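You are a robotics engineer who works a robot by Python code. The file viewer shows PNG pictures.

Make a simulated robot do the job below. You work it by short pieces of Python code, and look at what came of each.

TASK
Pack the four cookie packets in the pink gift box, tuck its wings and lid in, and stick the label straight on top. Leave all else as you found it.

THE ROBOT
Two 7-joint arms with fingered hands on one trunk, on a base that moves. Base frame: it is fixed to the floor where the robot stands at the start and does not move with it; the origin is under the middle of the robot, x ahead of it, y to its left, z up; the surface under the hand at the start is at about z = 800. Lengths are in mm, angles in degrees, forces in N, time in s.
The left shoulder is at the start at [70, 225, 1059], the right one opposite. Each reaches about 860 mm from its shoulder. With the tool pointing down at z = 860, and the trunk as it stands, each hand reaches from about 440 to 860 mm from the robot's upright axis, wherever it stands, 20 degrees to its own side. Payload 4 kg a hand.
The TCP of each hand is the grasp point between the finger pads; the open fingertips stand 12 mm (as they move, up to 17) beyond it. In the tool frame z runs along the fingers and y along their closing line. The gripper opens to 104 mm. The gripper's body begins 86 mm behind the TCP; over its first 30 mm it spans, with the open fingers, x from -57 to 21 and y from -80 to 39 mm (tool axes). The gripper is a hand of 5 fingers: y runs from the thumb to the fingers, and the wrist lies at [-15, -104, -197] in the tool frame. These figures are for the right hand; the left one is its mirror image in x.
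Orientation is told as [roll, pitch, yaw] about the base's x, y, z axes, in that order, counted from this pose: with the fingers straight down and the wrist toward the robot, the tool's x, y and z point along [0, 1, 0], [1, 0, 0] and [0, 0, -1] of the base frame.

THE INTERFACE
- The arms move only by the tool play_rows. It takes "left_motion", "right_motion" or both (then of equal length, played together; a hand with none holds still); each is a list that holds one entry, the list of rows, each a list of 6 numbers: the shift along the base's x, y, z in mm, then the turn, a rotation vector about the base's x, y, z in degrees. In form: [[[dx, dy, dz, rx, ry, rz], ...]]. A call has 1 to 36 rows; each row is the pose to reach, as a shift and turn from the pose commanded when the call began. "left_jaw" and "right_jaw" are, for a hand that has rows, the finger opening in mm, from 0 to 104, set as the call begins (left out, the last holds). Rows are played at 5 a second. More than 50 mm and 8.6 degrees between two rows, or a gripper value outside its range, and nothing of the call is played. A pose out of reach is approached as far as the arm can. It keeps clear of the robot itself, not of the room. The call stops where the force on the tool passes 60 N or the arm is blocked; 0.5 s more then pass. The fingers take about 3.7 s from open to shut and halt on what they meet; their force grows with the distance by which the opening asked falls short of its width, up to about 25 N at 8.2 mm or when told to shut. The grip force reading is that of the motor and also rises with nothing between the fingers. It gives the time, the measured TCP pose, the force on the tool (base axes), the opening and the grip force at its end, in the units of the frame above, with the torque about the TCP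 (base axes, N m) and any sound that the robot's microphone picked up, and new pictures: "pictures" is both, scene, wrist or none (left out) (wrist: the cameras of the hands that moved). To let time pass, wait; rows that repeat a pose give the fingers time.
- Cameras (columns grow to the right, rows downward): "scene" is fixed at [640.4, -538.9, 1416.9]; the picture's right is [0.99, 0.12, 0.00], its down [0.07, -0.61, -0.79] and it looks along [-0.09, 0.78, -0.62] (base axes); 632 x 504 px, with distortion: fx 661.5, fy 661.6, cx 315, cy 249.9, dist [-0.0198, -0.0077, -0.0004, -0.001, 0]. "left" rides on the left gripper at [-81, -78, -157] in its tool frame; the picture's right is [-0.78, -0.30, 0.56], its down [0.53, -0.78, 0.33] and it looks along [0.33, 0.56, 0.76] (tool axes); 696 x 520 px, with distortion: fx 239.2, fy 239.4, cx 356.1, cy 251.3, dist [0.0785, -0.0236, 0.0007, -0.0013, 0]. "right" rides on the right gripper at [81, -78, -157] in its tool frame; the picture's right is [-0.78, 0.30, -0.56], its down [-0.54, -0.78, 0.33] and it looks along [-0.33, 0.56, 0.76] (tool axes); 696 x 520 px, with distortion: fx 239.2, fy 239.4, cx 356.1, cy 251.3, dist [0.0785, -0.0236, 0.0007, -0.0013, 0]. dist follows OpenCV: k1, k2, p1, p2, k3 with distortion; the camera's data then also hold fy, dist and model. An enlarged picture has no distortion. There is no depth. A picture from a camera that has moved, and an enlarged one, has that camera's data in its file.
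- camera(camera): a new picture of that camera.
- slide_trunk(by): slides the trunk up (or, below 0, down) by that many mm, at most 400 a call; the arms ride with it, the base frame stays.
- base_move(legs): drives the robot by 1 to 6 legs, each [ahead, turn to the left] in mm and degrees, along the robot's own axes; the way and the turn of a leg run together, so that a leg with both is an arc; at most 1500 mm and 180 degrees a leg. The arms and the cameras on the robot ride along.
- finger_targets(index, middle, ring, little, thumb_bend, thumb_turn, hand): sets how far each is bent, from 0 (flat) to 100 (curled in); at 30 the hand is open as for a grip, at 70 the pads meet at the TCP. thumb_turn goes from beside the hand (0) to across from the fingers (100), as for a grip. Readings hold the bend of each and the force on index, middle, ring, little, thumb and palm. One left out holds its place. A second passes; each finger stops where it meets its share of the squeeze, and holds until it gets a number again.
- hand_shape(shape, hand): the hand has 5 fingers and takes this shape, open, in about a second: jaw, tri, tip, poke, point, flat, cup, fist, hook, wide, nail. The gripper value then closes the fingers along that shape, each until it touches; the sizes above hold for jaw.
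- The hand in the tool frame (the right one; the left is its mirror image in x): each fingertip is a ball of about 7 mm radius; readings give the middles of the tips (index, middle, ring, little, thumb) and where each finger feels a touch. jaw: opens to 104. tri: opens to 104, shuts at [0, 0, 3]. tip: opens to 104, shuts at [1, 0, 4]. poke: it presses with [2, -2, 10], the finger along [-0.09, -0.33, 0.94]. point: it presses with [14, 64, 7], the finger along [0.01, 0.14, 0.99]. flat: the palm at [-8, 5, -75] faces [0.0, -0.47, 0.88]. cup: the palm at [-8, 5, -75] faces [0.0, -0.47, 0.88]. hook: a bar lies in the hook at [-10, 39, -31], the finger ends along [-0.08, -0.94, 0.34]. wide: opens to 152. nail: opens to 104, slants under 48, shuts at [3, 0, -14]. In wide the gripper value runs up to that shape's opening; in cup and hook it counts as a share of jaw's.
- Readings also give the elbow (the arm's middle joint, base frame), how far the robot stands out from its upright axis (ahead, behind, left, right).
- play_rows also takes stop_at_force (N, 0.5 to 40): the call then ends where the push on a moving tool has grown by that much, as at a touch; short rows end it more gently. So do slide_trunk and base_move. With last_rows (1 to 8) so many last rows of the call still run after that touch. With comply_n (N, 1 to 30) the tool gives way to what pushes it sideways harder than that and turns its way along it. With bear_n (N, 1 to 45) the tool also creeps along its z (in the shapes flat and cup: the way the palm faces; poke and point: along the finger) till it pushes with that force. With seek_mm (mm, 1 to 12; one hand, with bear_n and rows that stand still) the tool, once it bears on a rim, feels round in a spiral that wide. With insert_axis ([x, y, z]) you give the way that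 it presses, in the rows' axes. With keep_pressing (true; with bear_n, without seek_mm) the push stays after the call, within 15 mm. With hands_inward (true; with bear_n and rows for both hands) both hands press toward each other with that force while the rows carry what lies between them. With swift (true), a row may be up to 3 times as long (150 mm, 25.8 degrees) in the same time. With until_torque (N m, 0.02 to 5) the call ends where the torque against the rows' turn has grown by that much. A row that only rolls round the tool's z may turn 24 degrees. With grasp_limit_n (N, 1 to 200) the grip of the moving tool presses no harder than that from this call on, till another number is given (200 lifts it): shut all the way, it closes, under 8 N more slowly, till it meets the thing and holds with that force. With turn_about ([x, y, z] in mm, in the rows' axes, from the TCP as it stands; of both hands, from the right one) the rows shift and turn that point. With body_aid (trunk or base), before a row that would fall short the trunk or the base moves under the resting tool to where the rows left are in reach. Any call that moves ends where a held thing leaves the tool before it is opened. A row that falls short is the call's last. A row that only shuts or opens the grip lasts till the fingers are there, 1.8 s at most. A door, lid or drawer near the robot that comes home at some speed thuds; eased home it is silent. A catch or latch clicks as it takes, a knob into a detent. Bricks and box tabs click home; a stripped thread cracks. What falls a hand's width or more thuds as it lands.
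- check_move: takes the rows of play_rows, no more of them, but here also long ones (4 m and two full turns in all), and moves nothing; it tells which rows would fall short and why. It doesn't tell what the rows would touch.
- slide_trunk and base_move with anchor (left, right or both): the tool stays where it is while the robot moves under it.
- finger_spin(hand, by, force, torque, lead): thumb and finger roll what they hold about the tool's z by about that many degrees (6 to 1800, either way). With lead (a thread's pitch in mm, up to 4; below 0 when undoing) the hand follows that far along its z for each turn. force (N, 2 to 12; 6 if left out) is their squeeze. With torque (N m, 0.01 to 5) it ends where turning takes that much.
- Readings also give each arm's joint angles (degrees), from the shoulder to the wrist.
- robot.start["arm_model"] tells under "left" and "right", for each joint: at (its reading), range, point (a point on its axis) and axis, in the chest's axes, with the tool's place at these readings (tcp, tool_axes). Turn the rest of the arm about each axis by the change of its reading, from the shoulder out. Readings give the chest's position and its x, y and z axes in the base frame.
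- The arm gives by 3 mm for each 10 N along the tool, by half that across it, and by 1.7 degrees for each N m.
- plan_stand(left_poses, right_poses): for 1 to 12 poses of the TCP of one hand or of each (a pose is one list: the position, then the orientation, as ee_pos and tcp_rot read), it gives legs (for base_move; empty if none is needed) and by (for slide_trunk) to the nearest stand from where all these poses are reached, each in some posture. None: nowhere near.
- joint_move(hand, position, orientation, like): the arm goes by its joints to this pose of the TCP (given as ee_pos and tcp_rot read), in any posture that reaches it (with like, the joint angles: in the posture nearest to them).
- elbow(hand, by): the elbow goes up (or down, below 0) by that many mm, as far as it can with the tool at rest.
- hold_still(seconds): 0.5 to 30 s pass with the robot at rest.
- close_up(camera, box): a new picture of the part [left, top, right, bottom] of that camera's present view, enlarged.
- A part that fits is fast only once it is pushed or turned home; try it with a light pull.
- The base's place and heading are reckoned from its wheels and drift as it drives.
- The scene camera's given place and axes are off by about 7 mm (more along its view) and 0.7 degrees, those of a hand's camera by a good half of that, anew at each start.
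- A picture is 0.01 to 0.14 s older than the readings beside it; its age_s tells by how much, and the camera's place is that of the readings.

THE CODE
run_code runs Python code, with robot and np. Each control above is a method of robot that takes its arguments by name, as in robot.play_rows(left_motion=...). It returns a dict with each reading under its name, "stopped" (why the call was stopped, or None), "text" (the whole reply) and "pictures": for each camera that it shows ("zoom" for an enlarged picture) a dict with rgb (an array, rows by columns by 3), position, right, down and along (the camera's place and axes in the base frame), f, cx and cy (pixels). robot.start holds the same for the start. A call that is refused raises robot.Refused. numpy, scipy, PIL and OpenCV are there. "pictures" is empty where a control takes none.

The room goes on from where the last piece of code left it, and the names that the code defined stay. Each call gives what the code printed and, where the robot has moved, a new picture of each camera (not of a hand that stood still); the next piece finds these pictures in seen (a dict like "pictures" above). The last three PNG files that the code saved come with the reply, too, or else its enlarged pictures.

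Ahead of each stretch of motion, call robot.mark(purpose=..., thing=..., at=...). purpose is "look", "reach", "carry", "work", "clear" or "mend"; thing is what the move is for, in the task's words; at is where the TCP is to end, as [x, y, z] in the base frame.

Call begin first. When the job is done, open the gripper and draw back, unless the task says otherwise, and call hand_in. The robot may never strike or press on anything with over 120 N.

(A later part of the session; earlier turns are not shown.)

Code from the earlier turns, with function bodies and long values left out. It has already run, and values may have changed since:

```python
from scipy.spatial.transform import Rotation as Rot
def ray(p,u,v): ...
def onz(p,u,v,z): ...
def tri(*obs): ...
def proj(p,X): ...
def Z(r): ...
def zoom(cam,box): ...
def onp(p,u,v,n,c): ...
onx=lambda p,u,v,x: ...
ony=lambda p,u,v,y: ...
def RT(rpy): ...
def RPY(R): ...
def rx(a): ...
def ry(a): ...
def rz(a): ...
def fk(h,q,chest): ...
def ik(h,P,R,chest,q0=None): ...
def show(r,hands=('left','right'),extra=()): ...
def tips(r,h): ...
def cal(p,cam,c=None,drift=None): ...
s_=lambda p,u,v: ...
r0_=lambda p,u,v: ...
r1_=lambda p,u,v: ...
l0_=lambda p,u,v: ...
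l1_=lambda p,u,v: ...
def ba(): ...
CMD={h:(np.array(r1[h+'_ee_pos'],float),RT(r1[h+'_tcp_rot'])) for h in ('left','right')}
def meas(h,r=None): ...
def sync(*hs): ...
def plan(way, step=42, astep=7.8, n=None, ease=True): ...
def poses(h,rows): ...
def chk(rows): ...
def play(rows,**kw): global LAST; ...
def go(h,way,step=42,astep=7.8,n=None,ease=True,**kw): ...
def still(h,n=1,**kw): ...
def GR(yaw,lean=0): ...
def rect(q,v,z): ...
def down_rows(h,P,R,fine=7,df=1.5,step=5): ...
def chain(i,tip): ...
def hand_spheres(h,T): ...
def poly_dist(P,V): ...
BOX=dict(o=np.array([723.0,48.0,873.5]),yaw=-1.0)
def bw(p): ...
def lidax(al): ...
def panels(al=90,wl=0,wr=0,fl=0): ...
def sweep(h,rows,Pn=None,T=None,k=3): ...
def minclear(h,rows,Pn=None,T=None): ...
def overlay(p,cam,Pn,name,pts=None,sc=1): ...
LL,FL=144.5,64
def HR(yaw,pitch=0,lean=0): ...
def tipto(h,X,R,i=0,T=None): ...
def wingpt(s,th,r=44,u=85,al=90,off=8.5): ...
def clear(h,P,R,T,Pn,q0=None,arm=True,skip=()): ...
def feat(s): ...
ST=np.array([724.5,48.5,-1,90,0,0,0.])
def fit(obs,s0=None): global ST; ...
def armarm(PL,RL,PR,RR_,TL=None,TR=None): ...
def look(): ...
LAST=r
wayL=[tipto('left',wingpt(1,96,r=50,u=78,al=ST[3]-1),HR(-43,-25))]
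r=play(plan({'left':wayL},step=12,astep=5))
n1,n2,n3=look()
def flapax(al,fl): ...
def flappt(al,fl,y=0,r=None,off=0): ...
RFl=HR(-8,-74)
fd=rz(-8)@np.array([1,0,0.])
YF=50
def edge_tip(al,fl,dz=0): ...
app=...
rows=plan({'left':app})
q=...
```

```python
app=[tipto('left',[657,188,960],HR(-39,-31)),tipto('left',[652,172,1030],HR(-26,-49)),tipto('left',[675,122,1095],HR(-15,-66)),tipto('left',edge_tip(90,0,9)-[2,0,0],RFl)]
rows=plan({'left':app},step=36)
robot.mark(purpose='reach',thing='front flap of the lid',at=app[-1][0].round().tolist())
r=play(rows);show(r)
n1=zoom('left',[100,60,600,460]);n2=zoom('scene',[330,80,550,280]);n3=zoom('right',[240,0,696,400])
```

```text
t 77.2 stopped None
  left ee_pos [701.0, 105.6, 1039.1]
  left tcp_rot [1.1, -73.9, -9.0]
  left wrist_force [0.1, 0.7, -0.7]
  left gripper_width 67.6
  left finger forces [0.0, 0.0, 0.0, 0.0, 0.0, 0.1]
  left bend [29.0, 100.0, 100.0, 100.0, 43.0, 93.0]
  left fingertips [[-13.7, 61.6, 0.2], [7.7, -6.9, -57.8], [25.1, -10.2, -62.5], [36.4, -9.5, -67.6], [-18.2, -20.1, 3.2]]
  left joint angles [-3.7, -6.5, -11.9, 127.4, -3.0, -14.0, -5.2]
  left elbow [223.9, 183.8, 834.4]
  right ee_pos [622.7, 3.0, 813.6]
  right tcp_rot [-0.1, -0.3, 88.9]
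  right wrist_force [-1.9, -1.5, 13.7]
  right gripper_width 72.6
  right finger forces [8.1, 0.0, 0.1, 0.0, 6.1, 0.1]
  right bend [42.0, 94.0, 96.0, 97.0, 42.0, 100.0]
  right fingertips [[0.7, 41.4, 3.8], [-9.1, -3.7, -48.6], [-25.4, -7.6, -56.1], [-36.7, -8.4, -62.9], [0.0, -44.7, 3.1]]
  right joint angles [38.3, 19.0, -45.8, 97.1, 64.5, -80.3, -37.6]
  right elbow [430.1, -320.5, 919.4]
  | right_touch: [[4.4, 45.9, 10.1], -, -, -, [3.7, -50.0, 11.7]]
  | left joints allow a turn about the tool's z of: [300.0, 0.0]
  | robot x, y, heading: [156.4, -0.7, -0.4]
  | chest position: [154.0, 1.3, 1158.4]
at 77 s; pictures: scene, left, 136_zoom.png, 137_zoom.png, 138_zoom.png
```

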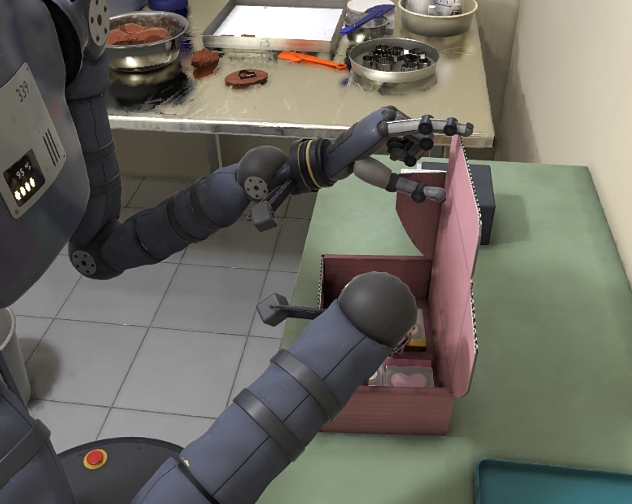

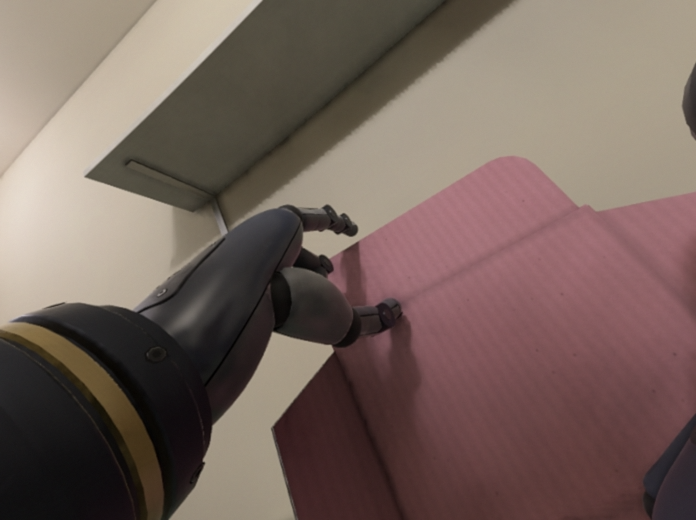

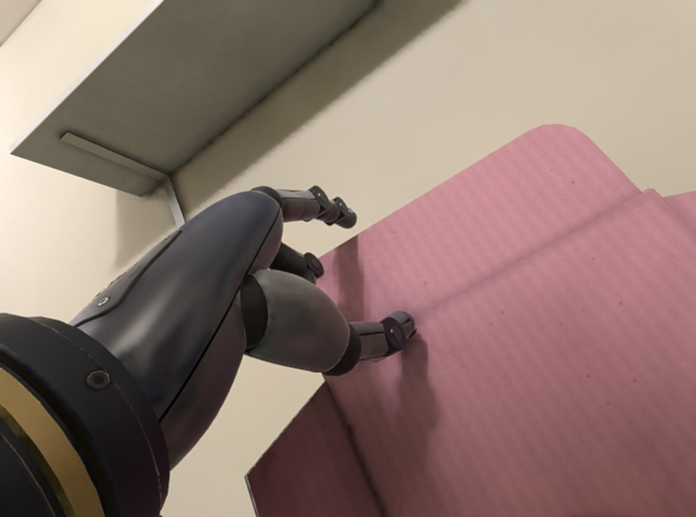

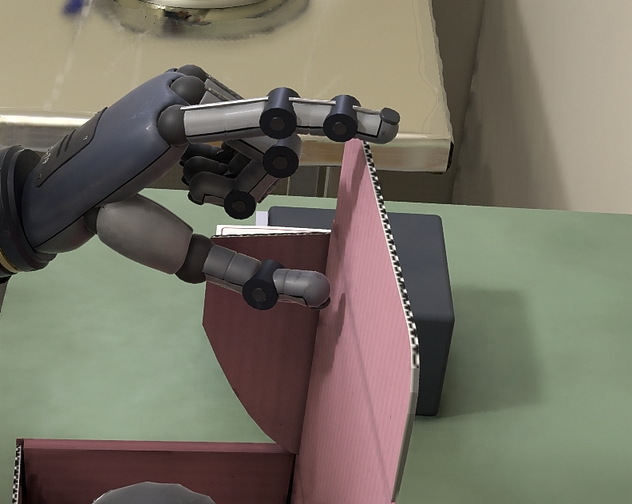

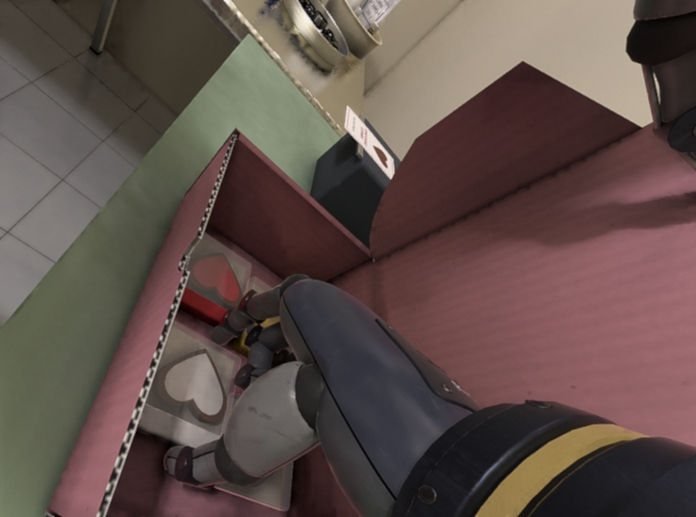

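```python
fit([(n1,'left',{'LWt':(247,475),'RWc':(663,196)}),(n2,'scene',{'FLt':(16,438),'LWt':(211,238),'LWl':(203,324),'LWc':(329,235)}),(n3,'right',{'FLt':(236,129),'LWt':(523,61),'LWc':(640,128)})],[711,41,4,90,60,0,0])
BOX['o']=np.array([711.2,41.1,873.]);BOX['yaw']=4.1
robot.mark(purpose='work',thing='front flap of the lid',at=[660,105,930])
r=play({'left':np.array([[0,0,-z,0,0,0] for z in (4,6,7.2,8.4,9.6,10.8,12,13.2,14.4)])},stop_at_force=3.5);show(r,['left']);print(tips(r,'left')[0])
```

```text
x,y,yaw,lid,wl,wr,flap [710.7  41.8   3.8  90.7  61.    0.    0. ] max res 1.1
t 79.5 stopped None
  left ee_pos [699.3, 105.4, 1024.7]
  left tcp_rot [0.8, -74.1, -8.4]
  left wrist_force [0.0, 0.1, 1.7]
  left gripper_width 70.1
  left finger forces [1.9, 0.1, 0.0, 0.0, 0.0, 0.0]
  left bend [27.0, 100.0, 100.0, 100.0, 43.0, 93.0]
  left fingertips [[-13.1, 64.8, -1.4], [7.7, -6.9, -57.8], [25.1, -10.2, -62.5], [36.4, -9.5, -67.6], [-18.2, -20.1, 3.2]]
  left joint angles [-4.4, -2.8, -13.8, 126.2, -20.9, -11.9, 14.6]
  left elbow [221.7, 203.9, 825.2]
  | left_touch: [[-12.9, 58.9, -2.6], -, -, -, -]
  | right_touch: [[3.5, 47.2, 10.8], -, -, -, [4.0, -50.1, 10.3]]
  | left joints allow a turn about the tool's z of: [300.0, 0.0]
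  | robot x, y, heading: [156.4, -0.7, -0.4]
  | chest position: [153.7, -0.1, 1157.9]
[ 713.8   90.  1087.4]
at 79 s; pictures: scene, left
```

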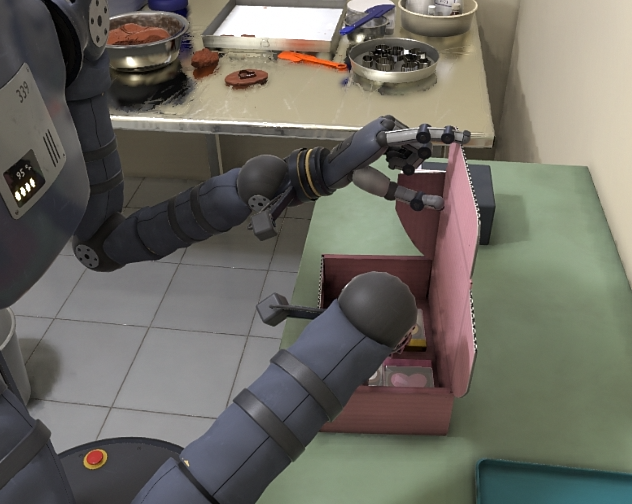

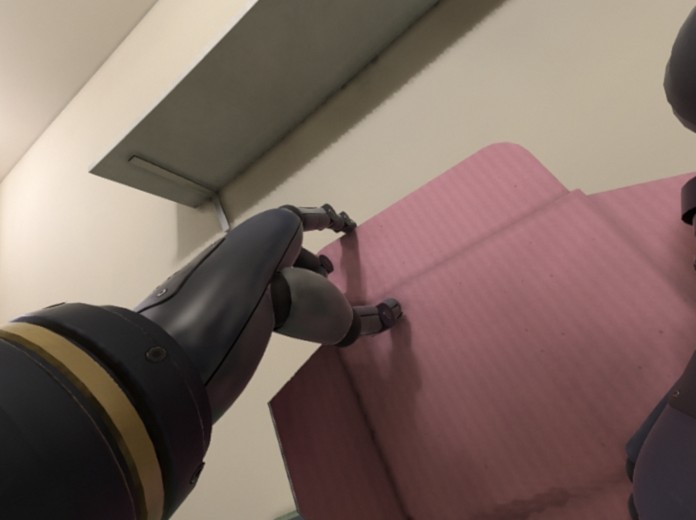

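```python
ex=rz(BOX['yaw'])@np.array([1,0,0.]);ey=rz(BOX['yaw'])@np.array([0,1,0.])
pts=[(-3,-1.5),(-10,-2.5),(-19,-3.8),(-28,-5.5),(-36,-8),(-41,-12),(-44,-16),(-46,-20)]
r=play({'left':np.array([np.r_[dx*ex+[0,0,dz],0,0,0] for dx,dz in pts])});show(r);print(tips(r,'left')[0])
n2=zoom('scene',[330,80,550,280])
```

```text
t 81.4 stopped None
  left ee_pos [652.3, 103.5, 1008.9]
  left tcp_rot [0.2, -74.7, -7.9]
  left wrist_force [0.1, 0.4, 8.5]
  left gripper_width 79.2
  left finger forces [8.5, 0.0, 0.0, 0.1, 0.0, 0.0]
  left bend [20.0, 100.0, 100.0, 100.0, 44.0, 92.0]
  left fingertips [[-13.3, 74.0, -4.9], [7.7, -6.9, -57.8], [25.1, -10.2, -62.5], [36.4, -9.5, -67.6], [-18.2, -20.1, 3.2]]
  left joint angles [-14.5, -2.3, -15.7, 131.0, -39.4, -6.9, 31.0]
  left elbow [163.7, 206.5, 834.5]
  right ee_pos [622.3, 2.9, 813.6]
  right tcp_rot [-0.2, -0.4, 88.7]
  right wrist_force [0.0, -1.2, 13.2]
  right gripper_width 72.7
  right finger forces [5.7, 0.1, 0.1, 0.1, 8.1, 0.1]
  right bend [42.0, 94.0, 96.0, 97.0, 42.0, 100.0]
  right fingertips [[0.7, 41.4, 3.8], [-9.1, -3.7, -48.6], [-25.4, -7.6, -56.1], [-36.7, -8.4, -62.9], [0.0, -44.7, 3.1]]
  right joint angles [38.4, 19.0, -45.8, 97.1, 64.5, -80.3, -37.6]
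  right elbow [430.7, -318.8, 918.6]
  | left_touch: [[-14.6, 68.9, -4.9], -, -, -, -]
  | right_touch: [[3.2, 46.7, 11.4], -, -, -, [3.3, -49.7, 11.4]]
  | left joints allow a turn about the tool's z of: [290.0, 0.0]
  | robot x, y, heading: [156.3, -0.7, -0.4]
  | chest position: [153.2, -0.5, 1158.3]
[ 665.2   88.3 1081.6]
at 81 s; pictures: scene, left, 143_zoom.png
```

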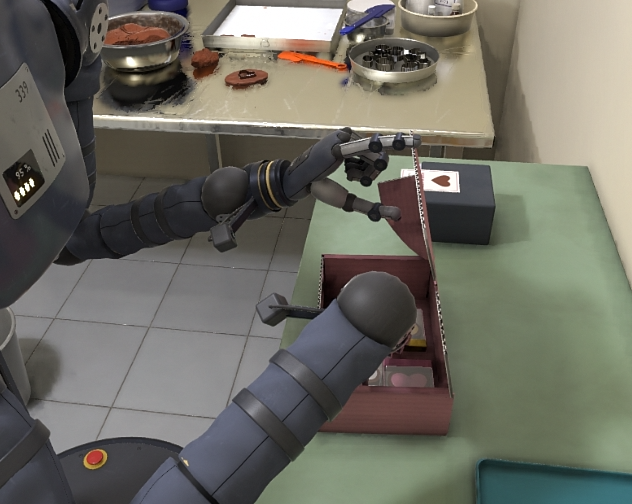

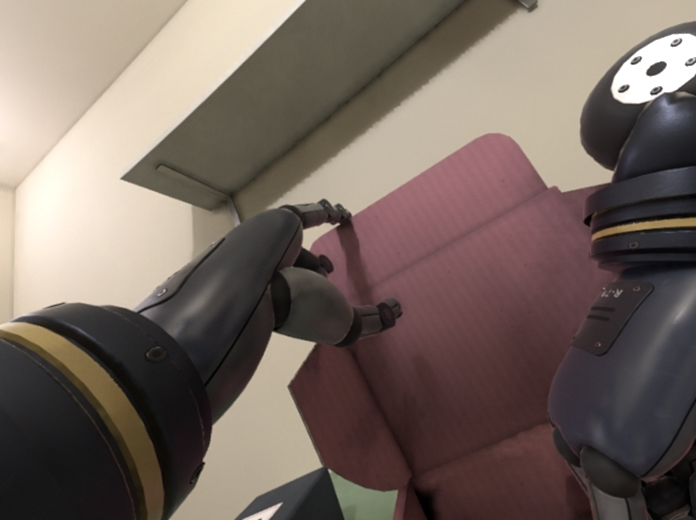

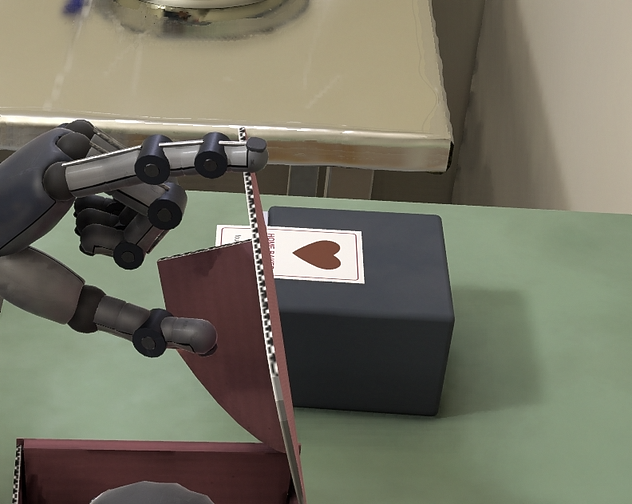

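```python
n1=zoom('left',[270,110,640,520]);n2=zoom('scene',[340,110,520,420]);n3=zoom('right',[400,0,696,260])
```

```text
at 81 s; pictures: 145_zoom.png, 146_zoom.png, 147_zoom.png
```

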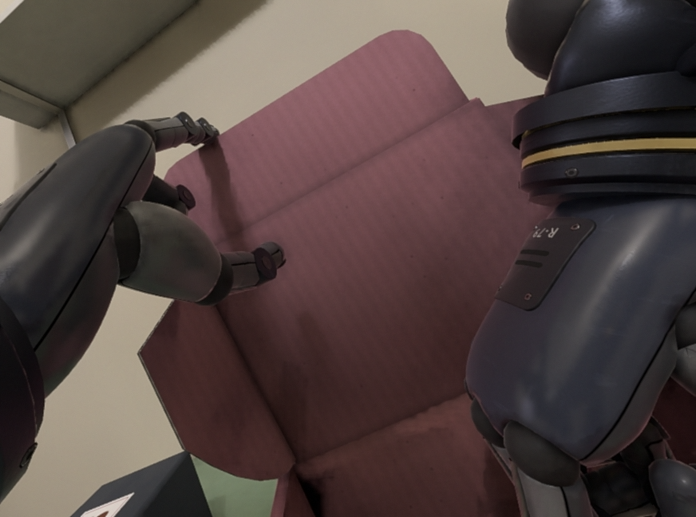

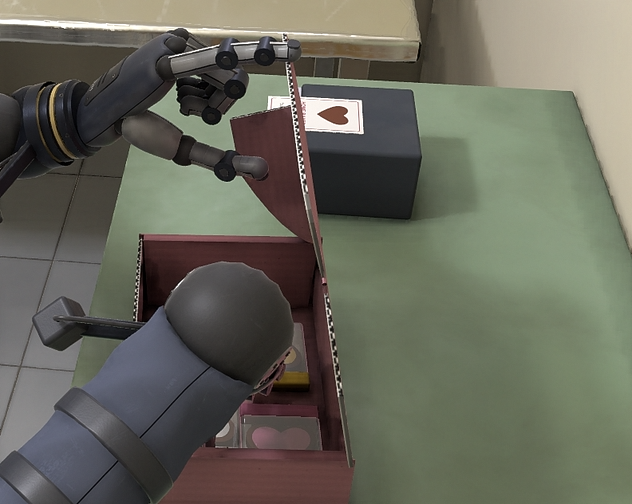

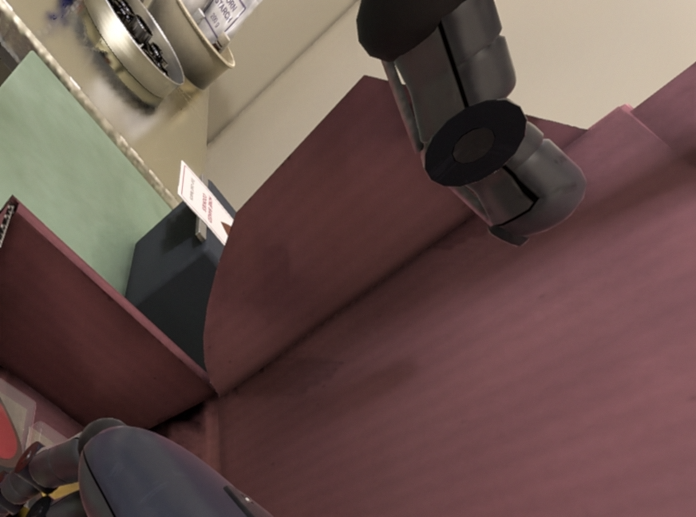

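```python
fit([(n1,'left',{'LWt':(139,352),'RWc':(485,106),'RLc':(479,98)}),(n2,'scene',{'FLt':(140,234),'LWt':(231,120),'LWc':(291,106),'RLc':(324,281),'LFt':(286,33)}),(n3,'right',{'FLt':(13,196),'LWt':(364,75),'LWl':(236,211),'LWc':(587,128),'LLc':(623,106)})],[711,41,4,79,60,0,6])
print(LAST['left_moment'],flappt(ST[3],ST[6],YF))
```

```text
x,y,yaw,lid,wl,wr,flap [710.4  41.8   4.2  77.6  59.5   0.   -0.4] max res 4.5
[-0.1, -0.15, -0.03] [ 662.6   88.5 1076.7]
at 81 s; pictures: none, as the robot has not moved
```

```python
PL,RL=CMD['left'];ti=np.array(LAST['left_fingertips'][0]);X0=PL+RL@ti
def rey(d): return Rot.from_rotvec(ey*np.radians(d)).as_matrix()
way=[]
for dx,dz,dp in [(8,0,-7),(20,0,-12),(32,-1,-15)]:
    R=rey(dp)@RL;way.append((X0+dx*ex+[0,0,dz]-R@ti,R))
rows=plan({'left':way},step=9,astep=2.6);chk(rows);print(armarm(*way[-1],*meas('right')));minclear('left',rows,panels(95,60,0,25))
r=play(rows);show(r,['left']);print(tips(r,'left')[0])
n2=zoom('scene',[340,110,520,420])
```

```text
8 rows: every row is in reach
left fingertips at the last pose, as now bent (base frame): [[700.0, 88.0, 1076.0], [649.0, 122.0, 997.0], [646.0, 139.0, 995.0], [644.0, 151.0, 996.0], [706.0, 89.0, 981.0]]
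(52.2, 'camera', 'palm')
[('flap', (-7.7, 'indexD', [702.0, 105.0, 1004.0])), ('lid', (2.1, 'thumbD', [705.0, 105.0, 1004.0])), ('Lo', (15.7, 'forearm', [705.0, 105.0, 1004.0])), ('wingL', (15.8, 'littleM', [705.0, 105.0, 1004.0]))]
t 85.0 stopped None
  left ee_pos [705.9, 105.8, 1003.3]
  left tcp_rot [67.2, -86.8, -74.5]
  left wrist_force [-0.6, 0.0, -0.3]
  left gripper_width 68.5
  left finger forces [0.0, 0.0, 0.0, 0.0, 0.3, 0.0]
  left bend [29.0, 100.0, 100.0, 100.0, 50.0, 96.0]
  left fingertips [[-12.6, 61.9, 0.3], [7.7, -6.9, -57.8], [25.1, -10.2, -62.5], [36.4, -9.5, -67.6], [-16.5, -20.3, 0.6]]
  left joint angles [4.1, 20.9, -32.2, 112.2, -115.5, -33.8, 120.0]
  left elbow [263.7, 333.6, 850.4]
  | left_touch: [-, -, -, -, [-13.6, -22.6, 11.1]]
  | right_touch: [[2.3, 47.0, 10.7], -, -, -, [3.7, -49.9, 11.1]]
  | left joints allow a turn about the tool's z of: [270.0, -60.0]
  | robot x, y, heading: [156.4, -0.7, -0.4]
  | chest position: [155.0, -0.1, 1158.7]
[ 705.5   90.  1064.4]
at 85 s; pictures: scene, left, 150_zoom.png
```

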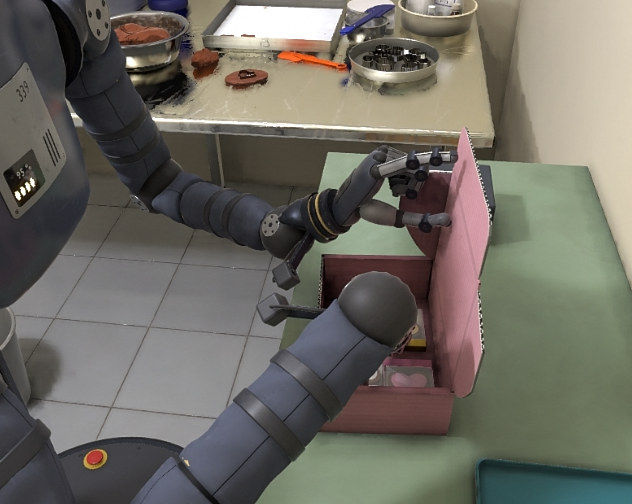

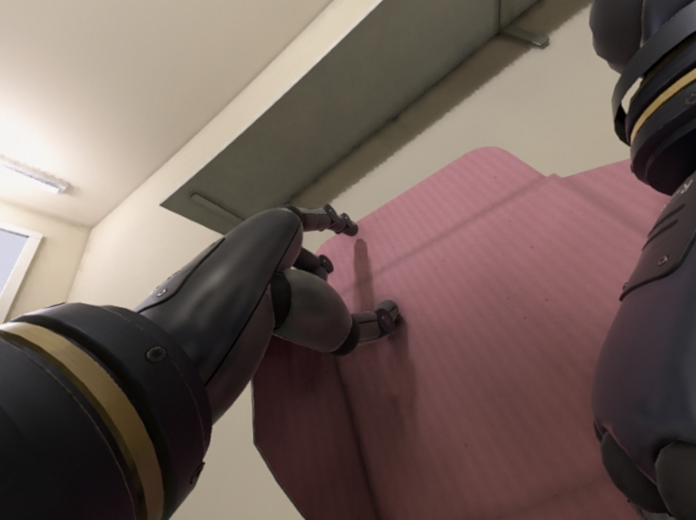

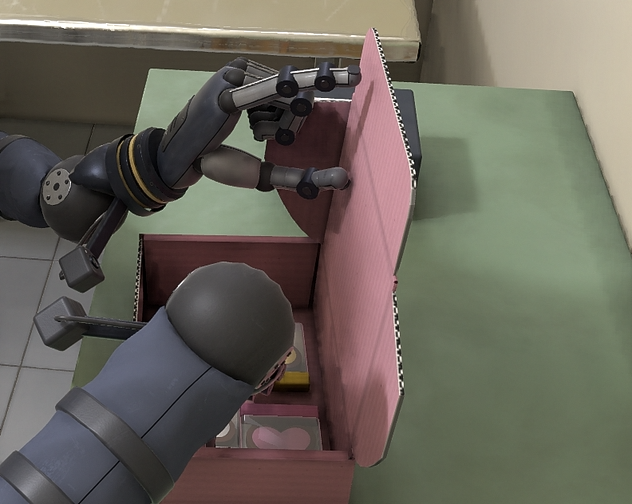

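```python
sync()
TOPEN={'right':np.array([[3,58,3],[-9,-4,-47],[-25,-7,-56],[-36,-8,-62],[0,-59,2.]]),'left':np.array([[-3,58,3],[9,-4,-47],[25,-7,-56],[36,-8,-62],[0,-59,2.]])}
RH=HR(4,-10);PH=bw([-147.5,42,0]);print(PH)
wL=[([672,108,1000],HR(-8,-72)),([620,100,975],HR(-5,-50)),([580,85,940],HR(0,-30)),([562,75,915],HR(2,-18)),(PH+[-3,0,27],RH)]
wR=[([622,2,860],GR(89,0)),([625,-50,905],HR(89,-5)),([660,-170,920],HR(89,-15)),([735,-205,920],HR(90,-23)),tipto('right',wingpt(-1,-12,r=47,u=72),HR(91,-25),T=TOPEN['right'])]
rows=plan({'left':wL,'right':wR},step=40);chk(rows)
minclear('left',rows,panels(90,61));minclear('right',rows,panels(90,61),T=TOPEN['right']);minclear('right',rows,panels(90,61))
print([armarm(*a,*b) for a,b in zip(poses('left',rows),poses('right',rows))][:5])
print(ik('left',PH+[0,0,-14],RH,np.array(LAST['chest position'])))
```

```text
[560.3  73.  873. ]
14 rows: left hand would fall short: row 7, 8, 9, 10, 11 (row 7: joint 4 at its end (1 is at the shoulder); short by 3.0 mm and 1.0 degrees; another posture of the arm reaches the last pose; with body_aid the robot looks for a place from which the rows are in reach)
left fingertips at the last pose, as now bent (base frame): [[619.0, 64.0, 910.0], [540.0, 81.0, 955.0], [535.0, 96.0, 959.0], [533.0, 108.0, 963.0], [537.0, 56.0, 894.0]]
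right fingertips at the last pose, as now bent (base frame): [[742.0, -119.0, 930.0], [752.0, -183.0, 957.0], [768.0, -190.0, 964.0], [779.0, -193.0, 969.0], [743.0, -200.0, 894.0]]
[('flap', (-3.9, 'indexD', [699.0, 107.0, 1003.0])), ('lid', (2.4, 'thumbD', [699.0, 107.0, 1003.0])), ('wingL', (13.3, 'littleM', [699.0, 107.0, 1003.0])), ('front', (23.7, 'thumbD', [557.0, 73.0, 900.0]))]
[('Ri', (-2.6, 'thumbD', [622.0, -8.0, 879.0])), ('wingR', (3.5, 'indexM', [743.0, -159.0, 923.0])), ('Ro', (5.0, 'thumbD', [622.0, -8.0, 879.0])), ('table', (14.3, 'indexD', [622.0, 3.0, 825.0]))]
[('wingR', (6.1, 'indexM', [743.0, -159.0, 923.0])), ('Ri', (7.2, 'thumbD', [623.0, -27.0, 894.0])), ('Ro', (9.4, 'thumbD', [623.0, -27.0, 894.0])), ('table', (13.2, 'thumbD', [622.0, 3.0, 825.0]))]
[(63.5, 'camera', 'palm'), (64.1, 'thumbM', 'palm'), (54.6, 'thumbD', 'palm'), (52.5, 'thumbD', 'middleP'), (60.2, 'thumbD', 'indexP')]
(array([  26.3,   24.7,  -60.5,  136.4,   -8.2, -107.8,   63.7]), np.float64(0.003895159934235612), array([369.8, 346.8, 887.8]))
at 85 s; pictures: scene
```

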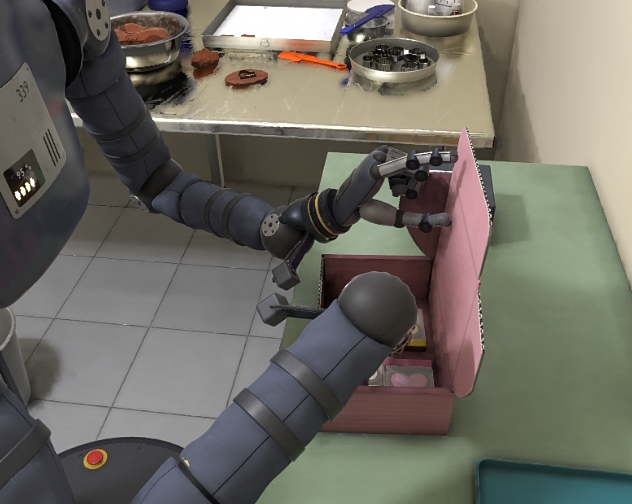

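```python
RH=HR(3,-6);PH=bw([-147.5,33,0]);print(PH)
wL=[([682,106,1000],HR(-8,-72)),([645,95,975],HR(-6,-50)),([608,72,937],HR(-2,-30)),([575,64,910],HR(1,-15)),(PH+[-2,0,23],RH)]
wR=[([622,1,865],GR(89,0)),([625,-50,908],HR(89,-5)),([660,-175,920],HR(89,-15)),([738,-208,920],HR(90,-23)),tipto('right',wingpt(-1,-14,r=47,u=72),HR(93,-25),T=TOPEN['right'])]
rows=plan({'left':wL,'right':wR},step=40);chk(rows)
minclear('left',rows,panels(90,61));minclear('right',rows,panels(90,61),T=TOPEN['right']);minclear('right',rows,panels(90,61))
print(min(armarm(*a,*b) for a,b in zip(poses('left',rows),poses('right',rows))))
```

```text
[560.9  64.  873. ]
14 rows: every row is in reach
left fingertips at the last pose, as now bent (base frame): [[621.0, 54.0, 901.0], [545.0, 72.0, 952.0], [541.0, 88.0, 957.0], [540.0, 100.0, 961.0], [538.0, 47.0, 892.0]]
right fingertips at the last pose, as now bent (base frame): [[744.0, -118.0, 930.0], [756.0, -182.0, 957.0], [773.0, -188.0, 964.0], [784.0, -191.0, 969.0], [748.0, -199.0, 894.0]]
[('flap', (-5.9, 'indexD', [701.0, 106.0, 1003.0])), ('lid', (0.4, 'thumbD', [701.0, 106.0, 1003.0])), ('wingL', (12.9, 'littleM', [701.0, 106.0, 1003.0])), ('front', (20.8, 'thumbD', [563.0, 64.0, 899.0]))]
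[('Ri', (0.8, 'thumbD', [623.0, -10.0, 885.0])), ('Ro', (5.5, 'thumbD', [623.0, -10.0, 885.0])), ('wingR', (5.6, 'indexM', [747.0, -158.0, 923.0])), ('table', (16.2, 'indexD', [622.0, 3.0, 827.0]))]
[('wingR', (8.0, 'indexM', [747.0, -158.0, 923.0])), ('Ri', (10.4, 'thumbD', [623.0, -10.0, 885.0])), ('Ro', (13.3, 'thumbD', [624.0, -30.0, 900.0])), ('table', (15.2, 'thumbD', [622.0, 3.0, 827.0]))]
(53.0, 'thumbD', 'ringP')
at 85 s; pictures: scene
```

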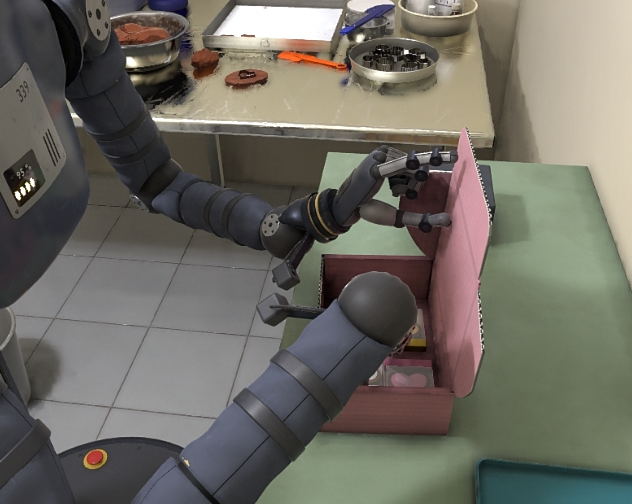

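```python
wR=[([622,2,872],GR(89,0)),([626,-50,915],HR(89,-7)),([660,-170,920],HR(90,-22)),([738,-200,910],HR(92,-35)),tipto('right',wingpt(-1,-14,r=45,u=70),HR(95,-38),T=TOPEN['right'])]
rows=plan({'left':wL,'right':wR},step=40);chk(rows)
m=minclear('right',rows,panels(90,61),T=TOPEN['right'])
if m>2:
    robot.mark(purpose='reach',thing='right wing and front wall of the gift box',at=wR[-1][0].round().tolist())
    r=play(rows,right_jaw=104);show(r)
    r=robot.hand_shape(shape='tip',hand='left');LAST=r;show(r,['left'])
```

```text
14 rows: every row is in reach
left fingertips at the last pose, as now bent (base frame): [[621.0, 54.0, 901.0], [545.0, 72.0, 952.0], [541.0, 88.0, 957.0], [540.0, 100.0, 961.0], [538.0, 47.0, 892.0]]
right fingertips at the last pose, as now bent (base frame): [[744.0, -114.0, 925.0], [759.0, -182.0, 937.0], [775.0, -189.0, 943.0], [787.0, -192.0, 947.0], [750.0, -184.0, 872.0]]
[('Ri', (6.1, 'thumbD', [622.0, 2.0, 875.0])), ('wingR', (6.7, 'indexM', [747.0, -150.0, 910.0])), ('Ro', (11.9, 'thumbD', [623.0, -8.0, 893.0])), ('table', (18.3, 'indexD', [622.0, 3.0, 829.0]))]
t 88.9 stopped None
  left ee_pos [559.3, 65.1, 895.4]
  left tcp_rot [-0.2, -5.8, 2.6]
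  left wrist_force [0.3, -0.3, -0.5]
  left gripper_width 68.1
  left finger forces [0.1, 0.1, 0.1, 0.0, 0.1, 0.0]
  left bend [29.0, 100.0, 100.0, 100.0, 49.0, 95.0]
  left fingertips [[-12.6, 61.9, 0.3], [7.7, -6.9, -57.8], [25.1, -10.2, -62.5], [36.4, -9.5, -67.6], [-18.1, -21.3, 1.9]]
  left joint angles [13.1, 3.5, -40.3, 137.7, -19.0, -112.2, 32.5]
  left elbow [314.5, 233.4, 841.5]
  right ee_pos [748.6, -151.3, 904.4]
  right tcp_rot [0.5, -37.3, 94.4]
  right wrist_force [-0.2, 0.2, -0.5]
  right gripper_width 95.0
  right finger forces [0.0, 0.1, 0.0, 0.1, 0.0, 0.0]
  right bend [31.0, 93.0, 95.0, 96.0, 35.0, 98.0]
  right fingertips [[0.2, 58.0, 3.1], [-9.3, -4.3, -47.1], [-25.2, -7.2, -54.9], [-36.7, -8.6, -62.1], [0.0, -59.0, 1.3]]
  right joint angles [49.3, 22.4, -19.2, 52.7, 104.3, -96.2, -83.1]
  right elbow [468.9, -343.2, 971.0]
  | left joints allow a turn about the tool's z of: [270.0, -10.0]
  | right joints allow a turn about the tool's z of: [260.0, -30.0]
  | robot x, y, heading: [156.4, -0.7, -0.4]
  | chest position: [154.9, 0.5, 1157.9]
t 90.3 stopped None
  left ee_pos [559.3, 65.3, 895.0]
  left tcp_rot [-0.2, -5.8, 2.6]
  left wrist_force [0.6, -0.6, -0.4]
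  left gripper_width 95.0
  left finger forces [0.1, 0.0, 0.1, 0.0, 0.0, 0.0]
  left bend [31.0, 94.0, 97.0, 98.0, 32.0, 97.0]
  left fingertips [[-0.1, 57.3, 2.5], [7.8, -4.7, -48.1], [24.4, -10.2, -57.8], [35.9, -9.7, -63.8], [-0.9, -58.2, 2.0]]
  left joint angles [13.1, 3.5, -40.3, 137.7, -19.0, -112.2, 32.5]
  left elbow [313.1, 231.0, 838.2]
  | robot x, y, heading: [156.4, -0.7, -0.4]
  | chest position: [154.9, 0.5, 1157.9]
at 91 s; pictures: scene, right, left
```

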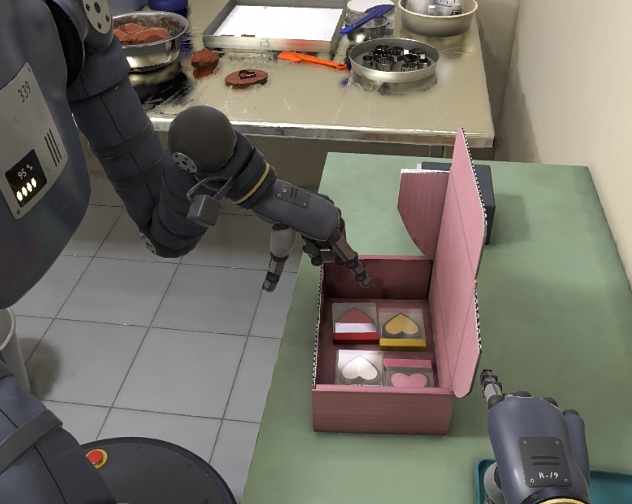

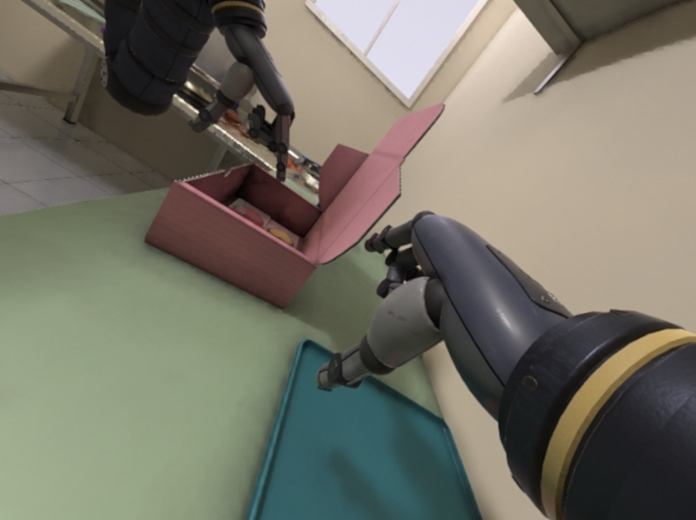

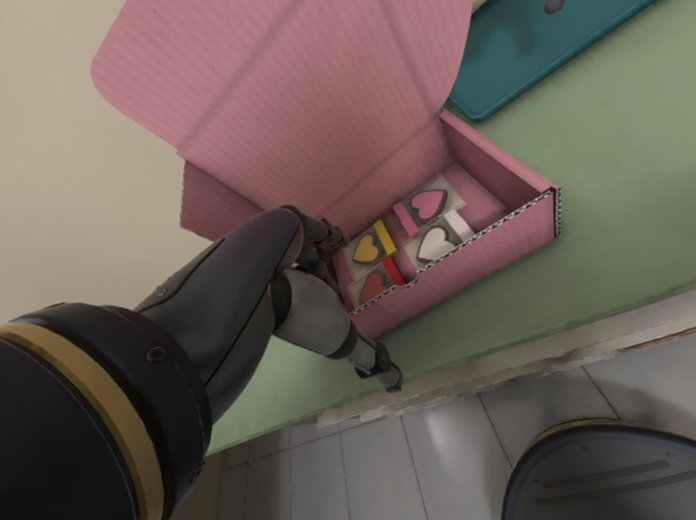

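```python
n1=zoom('left',[320,90,580,340]);n2=zoom('scene',[295,240,505,440]);n3=zoom('right',[130,90,460,330])
```

```text
at 94 s; pictures: 160_zoom.png, 161_zoom.png, 162_zoom.png
```

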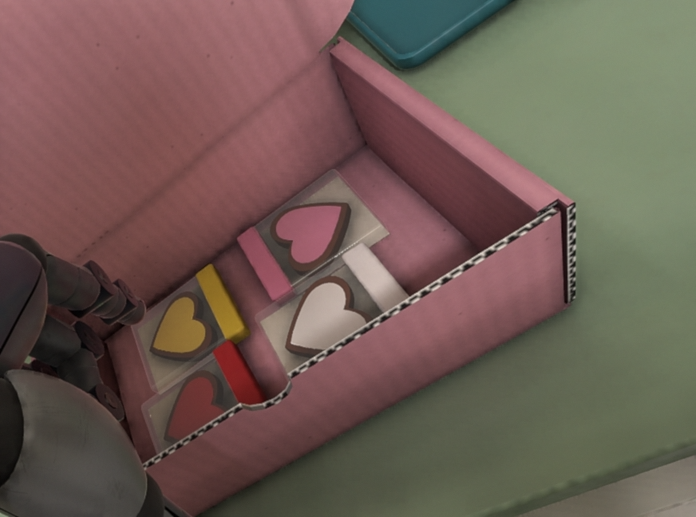

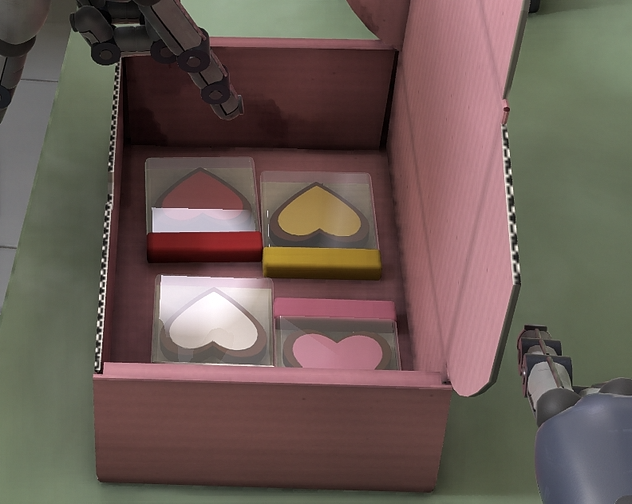

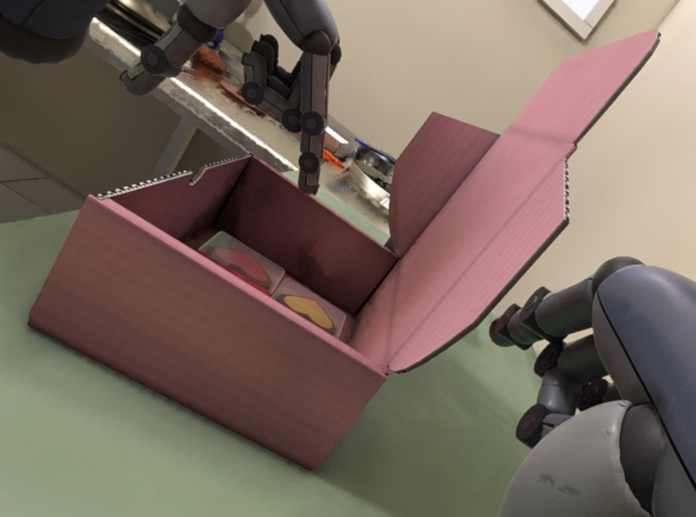

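```python
fit([(n1,'left',{'FRt':(576,203),'FRb':(576,303),'BRt':(338,37)}),(n2,'scene',{'FRt':(93,376),'FRb':(99,482),'BRb':(432,491),'BRt':(450,386),'RWt':(514,284),'RLc':(506,106)}),(n3,'right',{'FRt':(87,194),'FRb':(28,325),'BRb':(313,471),'BRt':(387,376),'RWt':(564,219),'LWt':(434,111),'FLt':(251,154)})],[711,41,4,90,60,0,0])
wb=lambda P:(np.array(P)-BOX['o'])@rz(BOX['yaw'])
q=cal(n2,'scene');print([wb(onz(q,*uv,814.5)) for uv in [(145,158),(254,157),(147,232),(262,171),(372,172),(160,275)]])
q=cal(n1,'left');print([wb(onz(q,*uv,873)) for uv in [(240,405),(289,377)]],wb(onp(q,268,407,rz(BOX['yaw'])[:,0],rz(BOX['yaw'])[:,0]@bw([-149,0,0]))))
PH=bw([-147.5,34,0])
robot.mark(purpose='reach',thing='front wall of the gift box',at=(PH+[0,0,-13]).round().tolist())
r=go('left',[(PH+[-0.5,0,-13],RH)],step=9,left_jaw=25);show(r,['left'])
robot.mark(purpose='work',thing='gift box (hold it down)',at=(PH+[0,0,-15]).round().tolist())
r=still('left',2,left_jaw=0,grasp_limit_n=16);show(r,['left'])
```

```text
x,y,yaw,lid,wl,wr,flap [712.4  41.7   3.9  92.3  60.5   0.6   0. ] max res 2.9
[array([-134. ,   84.4,  -58.5]), array([-75.3,  87.2, -58.5]), array([-131.3,   28.6,  -58.5]), array([-71.3,  76.3, -58.5]), array([-12.9,  77.6, -58.5]), array([-123.9,   -1.2,  -58.5])]
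[array([-148.8,   10.9,    0. ]), array([-149.7,  -11.7,    0. ])] [-149.     4.3  -13. ]
t 96.7 stopped None
  left ee_pos [562.1, 65.5, 859.0]
  left tcp_rot [-0.2, -5.8, 2.6]
  left wrist_force [-0.1, -0.3, 0.1]
  left gripper_width 24.5
  left finger forces [0.0, 0.0, 0.0, 0.0, 0.0, 0.1]
  left bend [64.0, 93.0, 95.0, 96.0, 61.0, 100.0]
  left fingertips [[-0.7, 14.6, 3.4], [8.5, -3.2, -47.4], [25.5, -7.2, -56.1], [37.0, -8.5, -63.1], [-0.1, -17.6, 1.8]]
  left joint angles [8.4, 6.6, -40.4, 134.9, -19.0, -104.2, 35.2]
  left elbow [290.0, 248.5, 835.7]
  | left joints allow a turn about the tool's z of: [280.0, -30.0]
  | robot x, y, heading: [156.4, -0.7, -0.4]
  | chest position: [154.9, 0.5, 1157.9]
t 98.9 stopped None
  left ee_pos [562.0, 65.4, 858.9]
  left tcp_rot [-0.2, -5.8, 2.6]
  left wrist_force [0.0, -0.3, -0.1]
  left gripper_width 0.3
  left finger forces [14.5, 0.0, 0.1, 0.1, 14.8, 0.0]
  left bend [69.0, 95.0, 97.0, 99.0, 70.0, 100.0]
  left fingertips [[-1.1, 7.0, 4.3], [7.5, -3.7, -51.9], [23.5, -7.1, -58.9], [35.8, -8.7, -65.7], [1.1, -4.4, 2.6]]
  left joint angles [8.4, 6.6, -40.4, 134.9, -19.0, -104.2, 35.2]
  left elbow [290.0, 248.5, 835.7]
  | left_touch: [[-0.9, 2.9, 3.3], -, -, -, [-0.1, -0.6, 3.1]]
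  | left joints allow a turn about the tool's z of: [280.0, -30.0]
  | robot x, y, heading: [156.4, -0.7, -0.4]
  | chest position: [155.0, 0.6, 1157.9]
at 99 s; pictures: scene, left
```

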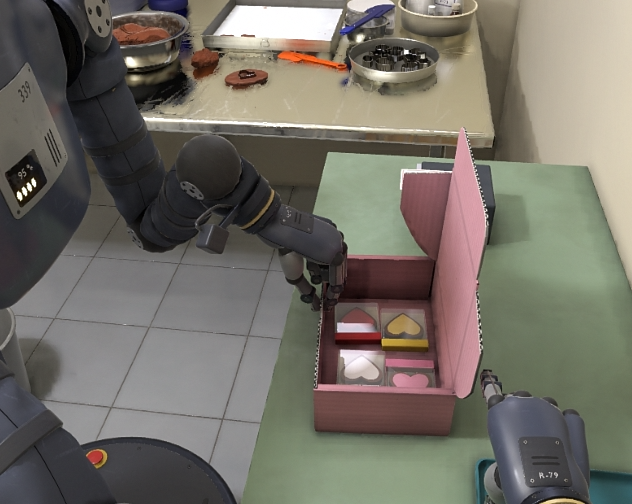

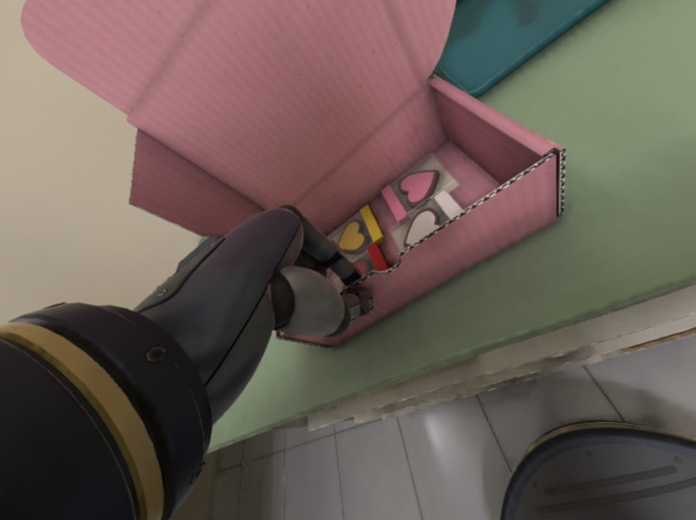

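```python
BOX['o']=BOX['o']+[1.2,0,0]
wR=[tipto('right',wingpt(-1,th,r=rr,u=70,al=al),HR(yw,-38)) for th,rr,al,yw in [(0,46,91,96),(8,47,83,92),(28,47,80,82),(55,47,80,70)]]
rows=plan({'right':wR},step=11,astep=5);chk(rows);print(min(armarm(*meas('left'),*b) for b in poses('right',rows)))
r=still('left',4,bear_n=13,keep_pressing=True,insert_axis=[0,0,-1]);show(r,['left'])
if r['left_wrist_force'][2]>8:
    robot.mark(purpose='work',thing='right wing of the gift box',at=[650,-85,910])
    r=play(rows);show(r)
    n1=zoom('left',[320,0,640,300]);n2=zoom('scene',[295,240,505,440]);n3=zoom('right',[100,60,460,330])
```

```text
9 rows: every row is in reach
right fingertips at the last pose, as now bent (base frame): [[678.0, -101.0, 928.0], [659.0, -178.0, 930.0], [671.0, -191.0, 934.0], [681.0, -200.0, 939.0], [645.0, -189.0, 858.0]]
(161.8, 'indexP', 'indexD')
t 103.0 stopped None
  left ee_pos [563.0, 65.7, 857.0]
  left tcp_rot [0.0, -6.6, 2.7]
  left wrist_force [-1.2, -0.1, 13.8]
  left gripper_width 0.3
  left finger forces [15.5, 0.0, 0.0, 0.1, 17.2, 0.1]
  left bend [68.0, 100.0, 100.0, 100.0, 70.0, 100.0]
  left fingertips [[-1.0, 8.9, 4.8], [8.2, -2.0, -59.3], [24.2, -4.3, -65.5], [36.6, -5.1, -70.8], [0.6, -3.6, 1.8]]
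  left joint angles [7.9, 6.9, -40.7, 134.6, -19.7, -103.1, 35.6]
  left elbow [288.4, 252.3, 834.1]
  | left_touch: [[-1.2, 4.3, 4.3], -, -, -, [-0.8, 0.3, 3.4]]
  | left joints allow a turn about the tool's z of: [280.0, -30.0]
  | robot x, y, heading: [156.3, -0.7, -0.4]
  | chest position: [153.9, 0.7, 1158.3]
t 105.6 stopped None
  left ee_pos [562.9, 65.5, 857.1]
  left tcp_rot [0.0, -6.5, 2.7]
  left wrist_force [-2.4, 1.9, 12.9]
  left gripper_width 0.3
  left finger forces [15.7, 0.0, 0.0, 0.1, 17.8, 0.1]
  left bend [69.0, 100.0, 100.0, 100.0, 70.0, 100.0]
  left fingertips [[-1.0, 8.9, 4.8], [8.2, -2.0, -59.3], [24.2, -4.3, -65.5], [36.6, -5.1, -70.8], [0.6, -3.6, 1.8]]
  left joint angles [7.9, 6.8, -40.7, 134.7, -19.7, -103.2, 35.6]
  left elbow [288.4, 252.3, 834.1]
  right ee_pos [662.3, -146.2, 895.3]
  right tcp_rot [0.2, -37.7, 69.2]
  right wrist_force [2.4, -0.7, 0.6]
  right gripper_width 97.1
  right finger forces [2.9, 0.1, 0.1, 0.1, 0.0, 0.1]
  right bend [29.0, 93.0, 95.0, 96.0, 35.0, 97.0]
  right fingertips [[-0.3, 59.2, 2.6], [-9.3, -4.3, -47.1], [-25.2, -7.2, -54.9], [-36.7, -8.6, -62.1], [0.0, -59.0, 1.3]]
  right joint angles [14.8, 32.4, -7.3, 102.2, 97.1, -65.9, -58.0]
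  right elbow [311.5, -400.7, 891.8]
  | left_touch: [[-0.8, 4.1, 3.9], -, -, -, [0.6, 0.8, 3.1]]
  | right_touch: [[3.1, 66.6, 5.9], -, -, -, -]
  | right joints allow a turn about the tool's z of: [130.0, -150.0]
  | robot x, y, heading: [156.4, -0.7, -0.4]
  | chest position: [154.1, 0.5, 1158.3]
at 108 s; pictures: scene, right, 169_zoom.png, 170_zoom.png, 171_zoom.png
```

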